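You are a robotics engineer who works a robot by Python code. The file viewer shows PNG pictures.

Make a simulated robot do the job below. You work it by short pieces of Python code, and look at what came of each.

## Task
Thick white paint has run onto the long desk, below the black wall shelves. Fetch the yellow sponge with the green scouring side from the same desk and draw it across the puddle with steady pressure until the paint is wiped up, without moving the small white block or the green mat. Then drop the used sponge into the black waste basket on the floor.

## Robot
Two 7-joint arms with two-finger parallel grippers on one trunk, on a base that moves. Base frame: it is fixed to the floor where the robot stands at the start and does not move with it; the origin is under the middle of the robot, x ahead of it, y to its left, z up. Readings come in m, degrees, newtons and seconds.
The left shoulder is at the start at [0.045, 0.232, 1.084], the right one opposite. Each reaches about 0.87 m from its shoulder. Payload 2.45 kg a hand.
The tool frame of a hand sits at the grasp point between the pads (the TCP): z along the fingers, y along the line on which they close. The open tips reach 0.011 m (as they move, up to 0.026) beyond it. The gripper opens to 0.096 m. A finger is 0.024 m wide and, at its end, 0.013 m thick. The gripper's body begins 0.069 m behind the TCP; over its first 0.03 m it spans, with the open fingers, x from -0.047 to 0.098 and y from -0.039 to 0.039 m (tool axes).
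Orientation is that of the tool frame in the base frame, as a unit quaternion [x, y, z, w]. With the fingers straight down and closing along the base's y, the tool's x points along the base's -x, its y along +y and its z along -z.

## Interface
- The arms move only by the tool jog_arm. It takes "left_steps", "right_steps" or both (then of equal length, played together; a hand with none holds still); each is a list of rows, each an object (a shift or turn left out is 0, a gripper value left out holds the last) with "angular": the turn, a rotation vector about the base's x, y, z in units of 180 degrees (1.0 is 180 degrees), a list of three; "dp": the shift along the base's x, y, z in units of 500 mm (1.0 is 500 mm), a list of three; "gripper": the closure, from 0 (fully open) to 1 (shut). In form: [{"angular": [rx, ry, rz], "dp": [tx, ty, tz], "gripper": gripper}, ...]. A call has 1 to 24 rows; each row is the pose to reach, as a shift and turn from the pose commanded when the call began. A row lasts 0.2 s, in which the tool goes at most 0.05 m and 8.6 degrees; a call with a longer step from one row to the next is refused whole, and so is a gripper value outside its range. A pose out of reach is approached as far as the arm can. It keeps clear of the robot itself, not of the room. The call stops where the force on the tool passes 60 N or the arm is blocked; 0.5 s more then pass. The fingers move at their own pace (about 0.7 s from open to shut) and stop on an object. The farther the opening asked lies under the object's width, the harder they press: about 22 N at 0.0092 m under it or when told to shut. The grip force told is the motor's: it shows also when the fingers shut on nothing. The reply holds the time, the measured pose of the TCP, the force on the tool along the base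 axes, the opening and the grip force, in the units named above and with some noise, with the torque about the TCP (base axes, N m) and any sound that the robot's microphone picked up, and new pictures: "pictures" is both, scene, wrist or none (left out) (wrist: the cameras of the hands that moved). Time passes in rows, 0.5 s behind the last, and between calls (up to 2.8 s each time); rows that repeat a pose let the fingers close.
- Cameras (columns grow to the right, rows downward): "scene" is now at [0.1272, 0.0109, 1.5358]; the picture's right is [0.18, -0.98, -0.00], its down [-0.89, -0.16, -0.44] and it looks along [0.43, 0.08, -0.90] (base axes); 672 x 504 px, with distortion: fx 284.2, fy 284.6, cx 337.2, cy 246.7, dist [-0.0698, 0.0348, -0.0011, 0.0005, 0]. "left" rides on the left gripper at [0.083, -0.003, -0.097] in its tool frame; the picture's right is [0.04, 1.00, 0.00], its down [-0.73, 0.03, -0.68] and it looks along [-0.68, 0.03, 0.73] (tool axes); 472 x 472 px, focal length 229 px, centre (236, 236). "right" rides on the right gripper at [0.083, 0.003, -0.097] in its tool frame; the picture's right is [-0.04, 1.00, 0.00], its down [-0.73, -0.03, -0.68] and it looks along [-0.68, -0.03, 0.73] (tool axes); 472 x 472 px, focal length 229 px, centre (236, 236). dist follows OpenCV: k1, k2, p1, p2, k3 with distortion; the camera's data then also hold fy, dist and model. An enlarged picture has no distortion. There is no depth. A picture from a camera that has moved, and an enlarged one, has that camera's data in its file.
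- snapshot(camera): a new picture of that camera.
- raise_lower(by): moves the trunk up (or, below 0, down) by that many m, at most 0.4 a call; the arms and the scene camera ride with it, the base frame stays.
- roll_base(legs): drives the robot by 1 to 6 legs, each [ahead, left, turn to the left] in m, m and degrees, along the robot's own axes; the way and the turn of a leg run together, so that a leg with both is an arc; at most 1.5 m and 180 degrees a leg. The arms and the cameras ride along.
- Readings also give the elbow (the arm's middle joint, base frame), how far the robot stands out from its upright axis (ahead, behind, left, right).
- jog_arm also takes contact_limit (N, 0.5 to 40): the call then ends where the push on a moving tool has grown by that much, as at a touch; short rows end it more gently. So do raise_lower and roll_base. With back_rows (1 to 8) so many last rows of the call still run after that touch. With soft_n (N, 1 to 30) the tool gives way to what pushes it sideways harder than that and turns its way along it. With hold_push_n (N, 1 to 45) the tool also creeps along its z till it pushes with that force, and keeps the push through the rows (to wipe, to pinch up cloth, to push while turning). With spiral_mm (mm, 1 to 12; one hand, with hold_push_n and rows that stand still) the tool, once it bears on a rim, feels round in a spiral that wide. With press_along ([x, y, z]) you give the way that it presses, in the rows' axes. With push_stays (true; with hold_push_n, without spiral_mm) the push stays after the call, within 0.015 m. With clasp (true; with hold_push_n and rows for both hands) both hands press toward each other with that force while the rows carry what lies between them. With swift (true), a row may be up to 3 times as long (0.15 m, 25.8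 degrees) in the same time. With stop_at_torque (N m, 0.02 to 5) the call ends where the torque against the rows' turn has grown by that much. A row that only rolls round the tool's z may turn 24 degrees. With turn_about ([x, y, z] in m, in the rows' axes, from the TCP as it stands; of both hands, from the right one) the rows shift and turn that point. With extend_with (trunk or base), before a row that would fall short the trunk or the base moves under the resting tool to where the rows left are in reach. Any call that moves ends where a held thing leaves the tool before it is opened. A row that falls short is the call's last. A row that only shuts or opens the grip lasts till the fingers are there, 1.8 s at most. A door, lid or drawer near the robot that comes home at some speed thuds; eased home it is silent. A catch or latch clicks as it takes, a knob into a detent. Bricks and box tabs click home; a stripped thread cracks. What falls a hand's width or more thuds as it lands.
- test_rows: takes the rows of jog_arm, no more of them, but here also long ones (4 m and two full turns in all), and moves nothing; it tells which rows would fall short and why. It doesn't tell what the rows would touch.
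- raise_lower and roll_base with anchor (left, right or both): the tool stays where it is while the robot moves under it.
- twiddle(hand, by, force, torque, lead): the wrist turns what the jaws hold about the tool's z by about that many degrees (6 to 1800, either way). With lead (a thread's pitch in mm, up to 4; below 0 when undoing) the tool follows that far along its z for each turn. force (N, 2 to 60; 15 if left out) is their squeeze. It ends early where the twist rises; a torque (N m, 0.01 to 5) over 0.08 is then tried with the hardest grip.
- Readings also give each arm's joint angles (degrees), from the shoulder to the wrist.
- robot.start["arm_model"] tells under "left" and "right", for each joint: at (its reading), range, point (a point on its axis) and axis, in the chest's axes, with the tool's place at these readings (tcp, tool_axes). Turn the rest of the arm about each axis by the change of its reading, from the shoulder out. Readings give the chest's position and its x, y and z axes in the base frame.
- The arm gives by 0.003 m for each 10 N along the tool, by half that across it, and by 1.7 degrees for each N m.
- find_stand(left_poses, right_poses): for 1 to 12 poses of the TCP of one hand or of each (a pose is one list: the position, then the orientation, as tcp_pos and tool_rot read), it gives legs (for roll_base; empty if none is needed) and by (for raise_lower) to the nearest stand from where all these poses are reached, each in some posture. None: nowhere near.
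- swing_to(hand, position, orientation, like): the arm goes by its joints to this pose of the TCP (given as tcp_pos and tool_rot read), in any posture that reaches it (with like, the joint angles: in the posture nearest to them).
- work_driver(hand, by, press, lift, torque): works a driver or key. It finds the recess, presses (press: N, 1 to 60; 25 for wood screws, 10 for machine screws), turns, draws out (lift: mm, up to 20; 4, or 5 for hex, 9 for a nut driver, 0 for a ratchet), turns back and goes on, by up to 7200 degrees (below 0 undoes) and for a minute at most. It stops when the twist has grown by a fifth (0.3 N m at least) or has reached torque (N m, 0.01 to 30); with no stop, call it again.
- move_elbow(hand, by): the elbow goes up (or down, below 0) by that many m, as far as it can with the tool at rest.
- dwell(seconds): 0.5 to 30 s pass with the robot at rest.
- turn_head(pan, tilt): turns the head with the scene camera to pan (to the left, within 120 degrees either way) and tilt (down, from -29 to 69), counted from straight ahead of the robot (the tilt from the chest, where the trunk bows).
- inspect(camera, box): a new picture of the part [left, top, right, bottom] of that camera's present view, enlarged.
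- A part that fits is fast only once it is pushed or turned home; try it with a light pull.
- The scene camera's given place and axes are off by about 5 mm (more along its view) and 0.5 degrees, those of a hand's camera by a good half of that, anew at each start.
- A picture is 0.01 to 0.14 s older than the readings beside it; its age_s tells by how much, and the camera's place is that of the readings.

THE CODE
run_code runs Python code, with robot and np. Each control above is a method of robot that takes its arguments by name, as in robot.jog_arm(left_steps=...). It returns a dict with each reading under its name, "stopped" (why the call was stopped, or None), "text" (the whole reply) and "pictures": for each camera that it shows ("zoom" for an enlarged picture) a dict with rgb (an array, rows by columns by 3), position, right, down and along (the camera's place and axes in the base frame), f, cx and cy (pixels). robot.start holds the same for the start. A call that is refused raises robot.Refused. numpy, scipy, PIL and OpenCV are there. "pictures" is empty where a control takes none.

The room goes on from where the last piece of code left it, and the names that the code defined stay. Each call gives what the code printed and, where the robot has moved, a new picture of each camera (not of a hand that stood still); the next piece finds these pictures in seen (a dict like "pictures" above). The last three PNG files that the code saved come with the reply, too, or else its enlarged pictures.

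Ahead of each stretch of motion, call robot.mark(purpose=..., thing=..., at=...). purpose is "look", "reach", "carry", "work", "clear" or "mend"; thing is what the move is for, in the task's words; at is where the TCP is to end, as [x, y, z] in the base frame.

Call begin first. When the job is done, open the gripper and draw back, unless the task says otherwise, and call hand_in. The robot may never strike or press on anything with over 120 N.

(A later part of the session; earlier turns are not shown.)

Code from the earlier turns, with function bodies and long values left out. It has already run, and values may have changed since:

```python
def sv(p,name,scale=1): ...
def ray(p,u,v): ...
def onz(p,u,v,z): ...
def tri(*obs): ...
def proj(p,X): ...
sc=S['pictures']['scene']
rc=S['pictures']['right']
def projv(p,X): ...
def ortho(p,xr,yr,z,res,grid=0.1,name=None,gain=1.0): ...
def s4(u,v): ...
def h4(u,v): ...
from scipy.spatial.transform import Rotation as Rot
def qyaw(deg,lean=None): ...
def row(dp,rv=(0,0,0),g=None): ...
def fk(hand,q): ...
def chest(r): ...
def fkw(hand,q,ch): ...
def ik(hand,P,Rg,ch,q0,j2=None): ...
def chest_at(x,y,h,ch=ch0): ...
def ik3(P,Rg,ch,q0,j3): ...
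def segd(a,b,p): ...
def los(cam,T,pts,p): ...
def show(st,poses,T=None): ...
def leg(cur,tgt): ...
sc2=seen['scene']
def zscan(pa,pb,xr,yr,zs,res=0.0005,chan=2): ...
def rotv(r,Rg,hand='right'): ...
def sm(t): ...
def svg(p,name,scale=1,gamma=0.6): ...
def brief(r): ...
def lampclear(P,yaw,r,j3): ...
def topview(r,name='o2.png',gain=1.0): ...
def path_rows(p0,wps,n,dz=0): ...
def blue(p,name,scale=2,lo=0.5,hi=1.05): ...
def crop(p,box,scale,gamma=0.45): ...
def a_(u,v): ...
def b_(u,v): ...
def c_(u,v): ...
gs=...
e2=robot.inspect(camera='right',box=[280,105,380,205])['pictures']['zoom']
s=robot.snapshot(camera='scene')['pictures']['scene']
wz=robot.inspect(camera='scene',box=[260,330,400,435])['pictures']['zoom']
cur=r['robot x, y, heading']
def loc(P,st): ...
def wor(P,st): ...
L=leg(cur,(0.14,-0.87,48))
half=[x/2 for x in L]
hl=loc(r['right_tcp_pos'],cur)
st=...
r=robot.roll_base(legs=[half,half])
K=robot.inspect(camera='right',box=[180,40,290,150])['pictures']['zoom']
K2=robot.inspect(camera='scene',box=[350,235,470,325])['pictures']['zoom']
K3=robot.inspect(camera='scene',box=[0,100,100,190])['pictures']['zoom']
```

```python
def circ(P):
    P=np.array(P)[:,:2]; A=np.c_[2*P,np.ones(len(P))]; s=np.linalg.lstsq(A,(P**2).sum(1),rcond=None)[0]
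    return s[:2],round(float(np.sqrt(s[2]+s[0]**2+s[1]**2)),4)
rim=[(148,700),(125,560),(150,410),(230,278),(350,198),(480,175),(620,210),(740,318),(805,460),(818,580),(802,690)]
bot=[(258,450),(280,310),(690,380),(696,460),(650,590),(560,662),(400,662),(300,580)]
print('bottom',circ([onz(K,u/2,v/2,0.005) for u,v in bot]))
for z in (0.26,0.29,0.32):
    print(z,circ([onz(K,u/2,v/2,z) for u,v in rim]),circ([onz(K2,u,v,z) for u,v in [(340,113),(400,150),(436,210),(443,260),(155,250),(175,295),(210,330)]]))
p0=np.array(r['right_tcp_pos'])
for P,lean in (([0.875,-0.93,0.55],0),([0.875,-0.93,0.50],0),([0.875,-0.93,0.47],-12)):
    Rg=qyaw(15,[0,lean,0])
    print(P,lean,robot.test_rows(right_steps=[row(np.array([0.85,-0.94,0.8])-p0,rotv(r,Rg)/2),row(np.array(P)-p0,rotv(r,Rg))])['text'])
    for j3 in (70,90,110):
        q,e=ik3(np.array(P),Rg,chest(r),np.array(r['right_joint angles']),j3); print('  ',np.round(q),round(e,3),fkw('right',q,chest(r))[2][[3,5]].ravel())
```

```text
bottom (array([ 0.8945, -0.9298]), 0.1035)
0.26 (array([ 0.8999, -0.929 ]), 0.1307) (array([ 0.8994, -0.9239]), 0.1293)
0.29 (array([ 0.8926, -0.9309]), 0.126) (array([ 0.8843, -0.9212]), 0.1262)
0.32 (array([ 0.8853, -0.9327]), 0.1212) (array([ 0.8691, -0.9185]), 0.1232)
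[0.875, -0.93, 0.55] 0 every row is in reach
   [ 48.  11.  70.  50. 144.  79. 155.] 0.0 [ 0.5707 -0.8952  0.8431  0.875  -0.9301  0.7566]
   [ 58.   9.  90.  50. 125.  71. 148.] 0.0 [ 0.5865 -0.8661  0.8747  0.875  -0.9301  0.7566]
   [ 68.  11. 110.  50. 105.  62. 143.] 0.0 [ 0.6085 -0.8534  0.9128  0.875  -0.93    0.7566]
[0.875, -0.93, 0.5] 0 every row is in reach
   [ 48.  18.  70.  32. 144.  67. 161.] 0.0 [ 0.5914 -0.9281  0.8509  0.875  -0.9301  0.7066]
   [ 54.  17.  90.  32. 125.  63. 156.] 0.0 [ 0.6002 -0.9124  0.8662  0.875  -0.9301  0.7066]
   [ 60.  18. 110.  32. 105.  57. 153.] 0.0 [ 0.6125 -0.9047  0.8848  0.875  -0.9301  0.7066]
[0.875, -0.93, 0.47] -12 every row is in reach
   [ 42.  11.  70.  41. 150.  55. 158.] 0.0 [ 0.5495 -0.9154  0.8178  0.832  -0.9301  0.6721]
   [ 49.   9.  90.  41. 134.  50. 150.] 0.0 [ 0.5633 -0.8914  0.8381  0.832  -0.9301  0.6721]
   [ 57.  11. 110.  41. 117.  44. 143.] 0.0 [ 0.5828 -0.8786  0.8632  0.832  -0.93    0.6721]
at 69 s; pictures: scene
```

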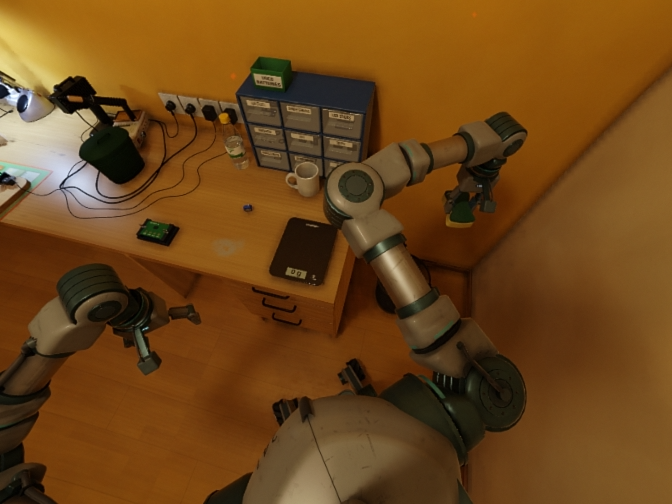

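```python
p0=np.array(r['right_tcp_pos']); P=np.array([0.888,-0.93,0.47]); rv=rotv(r,qyaw(18,[0,-12,0]))
N=17; rows=[]
for i in range(N):
    t=(i+1)/N; s=sm(t/0.85); rows.append(row((P-p0)*np.array([s,s,sm(t)]),rv*s))
t=robot.test_rows(right_steps=rows)['text']; print(t)
if 'every row' in t:
    robot.mark(purpose='carry',thing='used sponge',at=list(P))
    r=robot.jog_arm(right_steps=rows); brief(r)
    if r['stopped'] is None and np.linalg.norm(np.array(r['right_tcp_pos'])-P)<0.015:
        robot.mark(purpose='clear',thing='used sponge',at=list(P))
        r=robot.jog_arm(right_steps=[row([0,0,0],g=g) for g in (0.38,0.2,0)]); brief(r)
```

```text
every row is in reach
t: 72.6
right_tcp_pos: [0.8895, -0.9314, 0.4707]
right_tool_rot: [-0.157, 0.982, -0.015, 0.102]
right_ft_force: [0.5, -0.4, 0.4]
right_ft_torque: [0.03, 0.04, -0.03]
right_grip_width: 0.0446
right_gripper_force: 6.5
right_joint angles: [58.9, 14.4, 115.6, 36.6, 109.6, 41.8, 141.8]
right_elbow: [0.5991, -0.8922, 0.87]
right joints allow a turn about the tool's z of: [30.0, -330.0]
trunk travel left (down, up): [-0.253, 0.314]
robot x, y, heading: [0.1457, -0.8755, 47.7]
stands out: [0.497, 0.302, 0.542, 0.627]
chest position: [0.1669, -0.8567, 1.0859]
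head pan, tilt: [-27.9, 59.9]
t: 74.7
right_tcp_pos: [0.8897, -0.9302, 0.4718]
right_tool_rot: [-0.156, 0.982, -0.013, 0.103]
right_ft_force: [0.9, 0.0, 0.0]
right_mean force: [-0.12, 0.03, -0.1]
right_ft_torque: [0.0, -0.02, -0.03]
right_grip_width: 0.0962
right_gripper_force: 0.1
right_joint angles: [59.3, 13.9, 115.9, 37.9, 110.2, 41.8, 140.7]
right_elbow: [0.5939, -0.8903, 0.8732]
right joints allow a turn about the tool's z of: [30.0, -330.0]
trunk travel left (down, up): [-0.253, 0.314]
robot x, y, heading: [0.1457, -0.8755, 47.7]
stands out: [0.502, 0.302, 0.542, 0.646]
chest position: [0.1668, -0.8566, 1.0859]
head pan, tilt: [-27.9, 59.9]
heard: thud
at 75 s; pictures: scene, right
```

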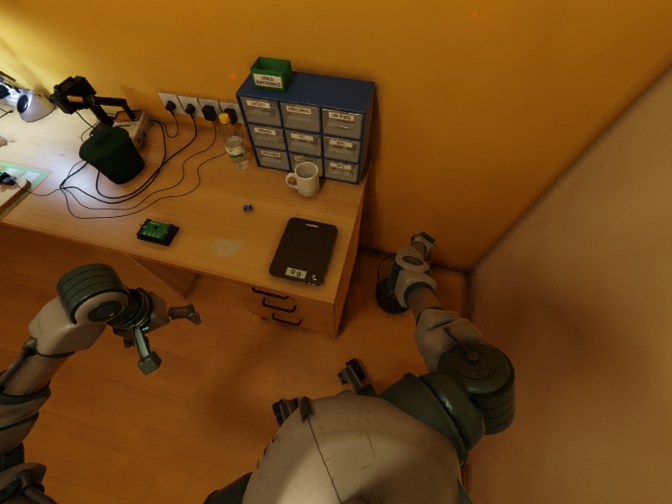

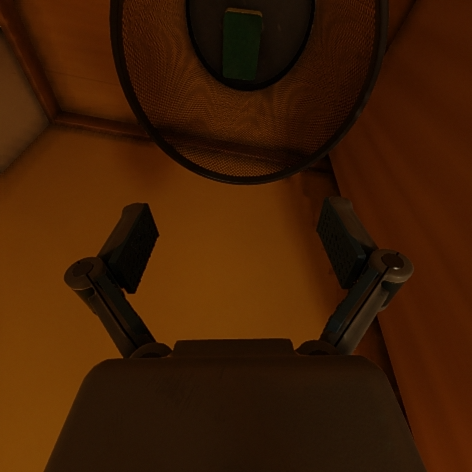

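```python
p0=np.array(r['right_tcp_pos']); P=np.array([0.82,-0.945,0.74]); rv=rotv(r,qyaw(18))
N=9
rows=[row((P-p0)*sm((i+1)/N),rv*sm((i+1)/N)) for i in range(N)]
t=robot.test_rows(right_steps=rows)['text']; print(t)
if 'every row' in t:
    robot.mark(purpose='clear',thing='used sponge',at=list(P))
    r=robot.jog_arm(right_steps=rows); brief(r)
K=robot.inspect(camera='right',box=[156,25,316,185])['pictures']['zoom']; svg(K,'o1.png',1.3,0.6)
K3=robot.inspect(camera='scene',box=[0,100,100,190])['pictures']['zoom']; sv(K3,'o3.png',1.3)
```

```text
every row is in reach
t: 77.7
right_tcp_pos: [0.8187, -0.944, 0.7404]
right_tool_rot: [-0.156, 0.988, -0.001, 0.002]
right_ft_force: [0.6, -0.5, 0.0]
right_ft_torque: [-0.02, 0.02, -0.02]
right_grip_width: 0.0962
right_gripper_force: 0.1
right_joint angles: [91.7, -3.8, 106.7, 95.7, 97.6, 73.4, 116.2]
right_elbow: [0.5819, -0.747, 1.0426]
right joints allow a turn about the tool's z of: [50.0, -310.0]
trunk travel left (down, up): [-0.253, 0.314]
robot x, y, heading: [0.1457, -0.8755, 47.7]
stands out: [0.469, 0.302, 0.543, 0.607]
chest position: [0.1666, -0.8562, 1.0859]
head pan, tilt: [-27.9, 59.9]
at 78 s; pictures: scene, right, o1.png, o3.png
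```

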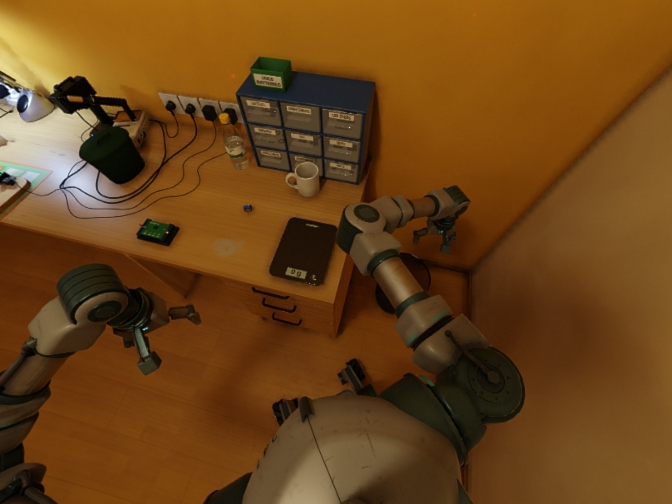

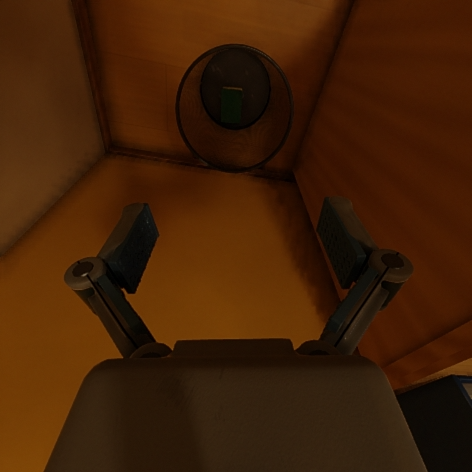

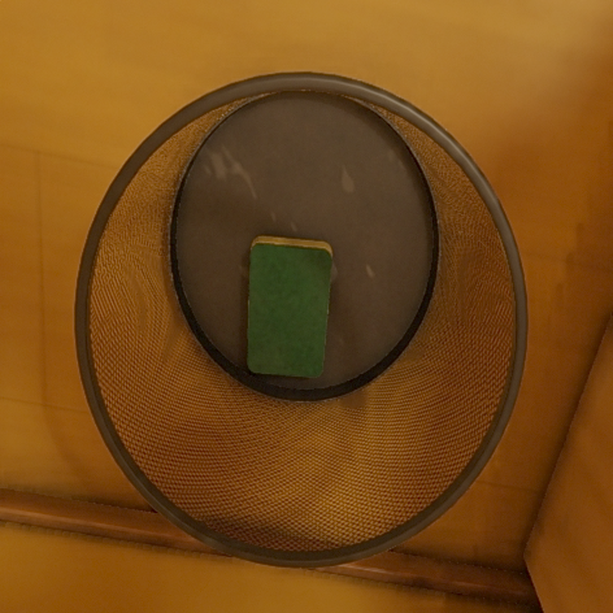

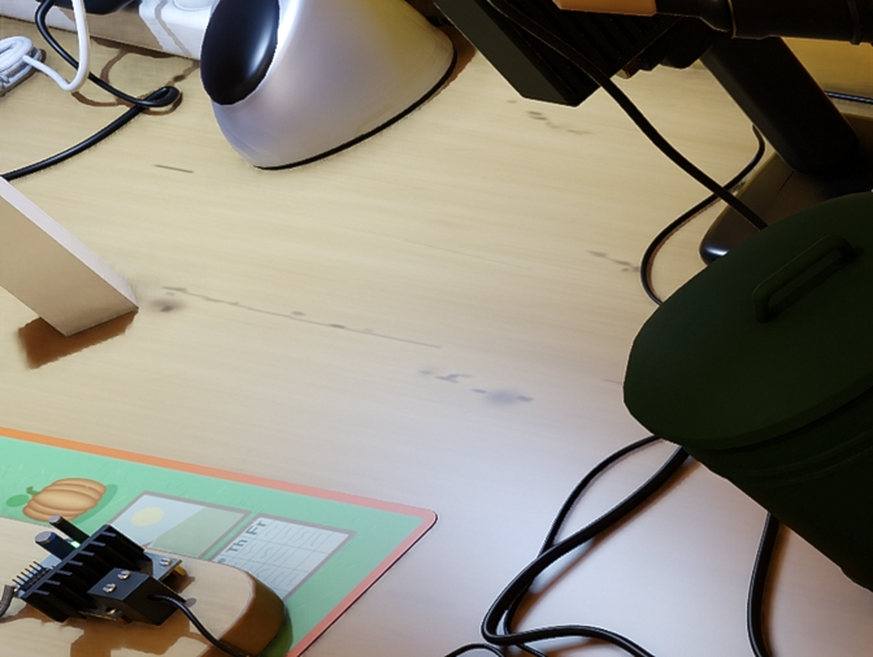

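Request:
hand_in()

```text
Handed in.
```

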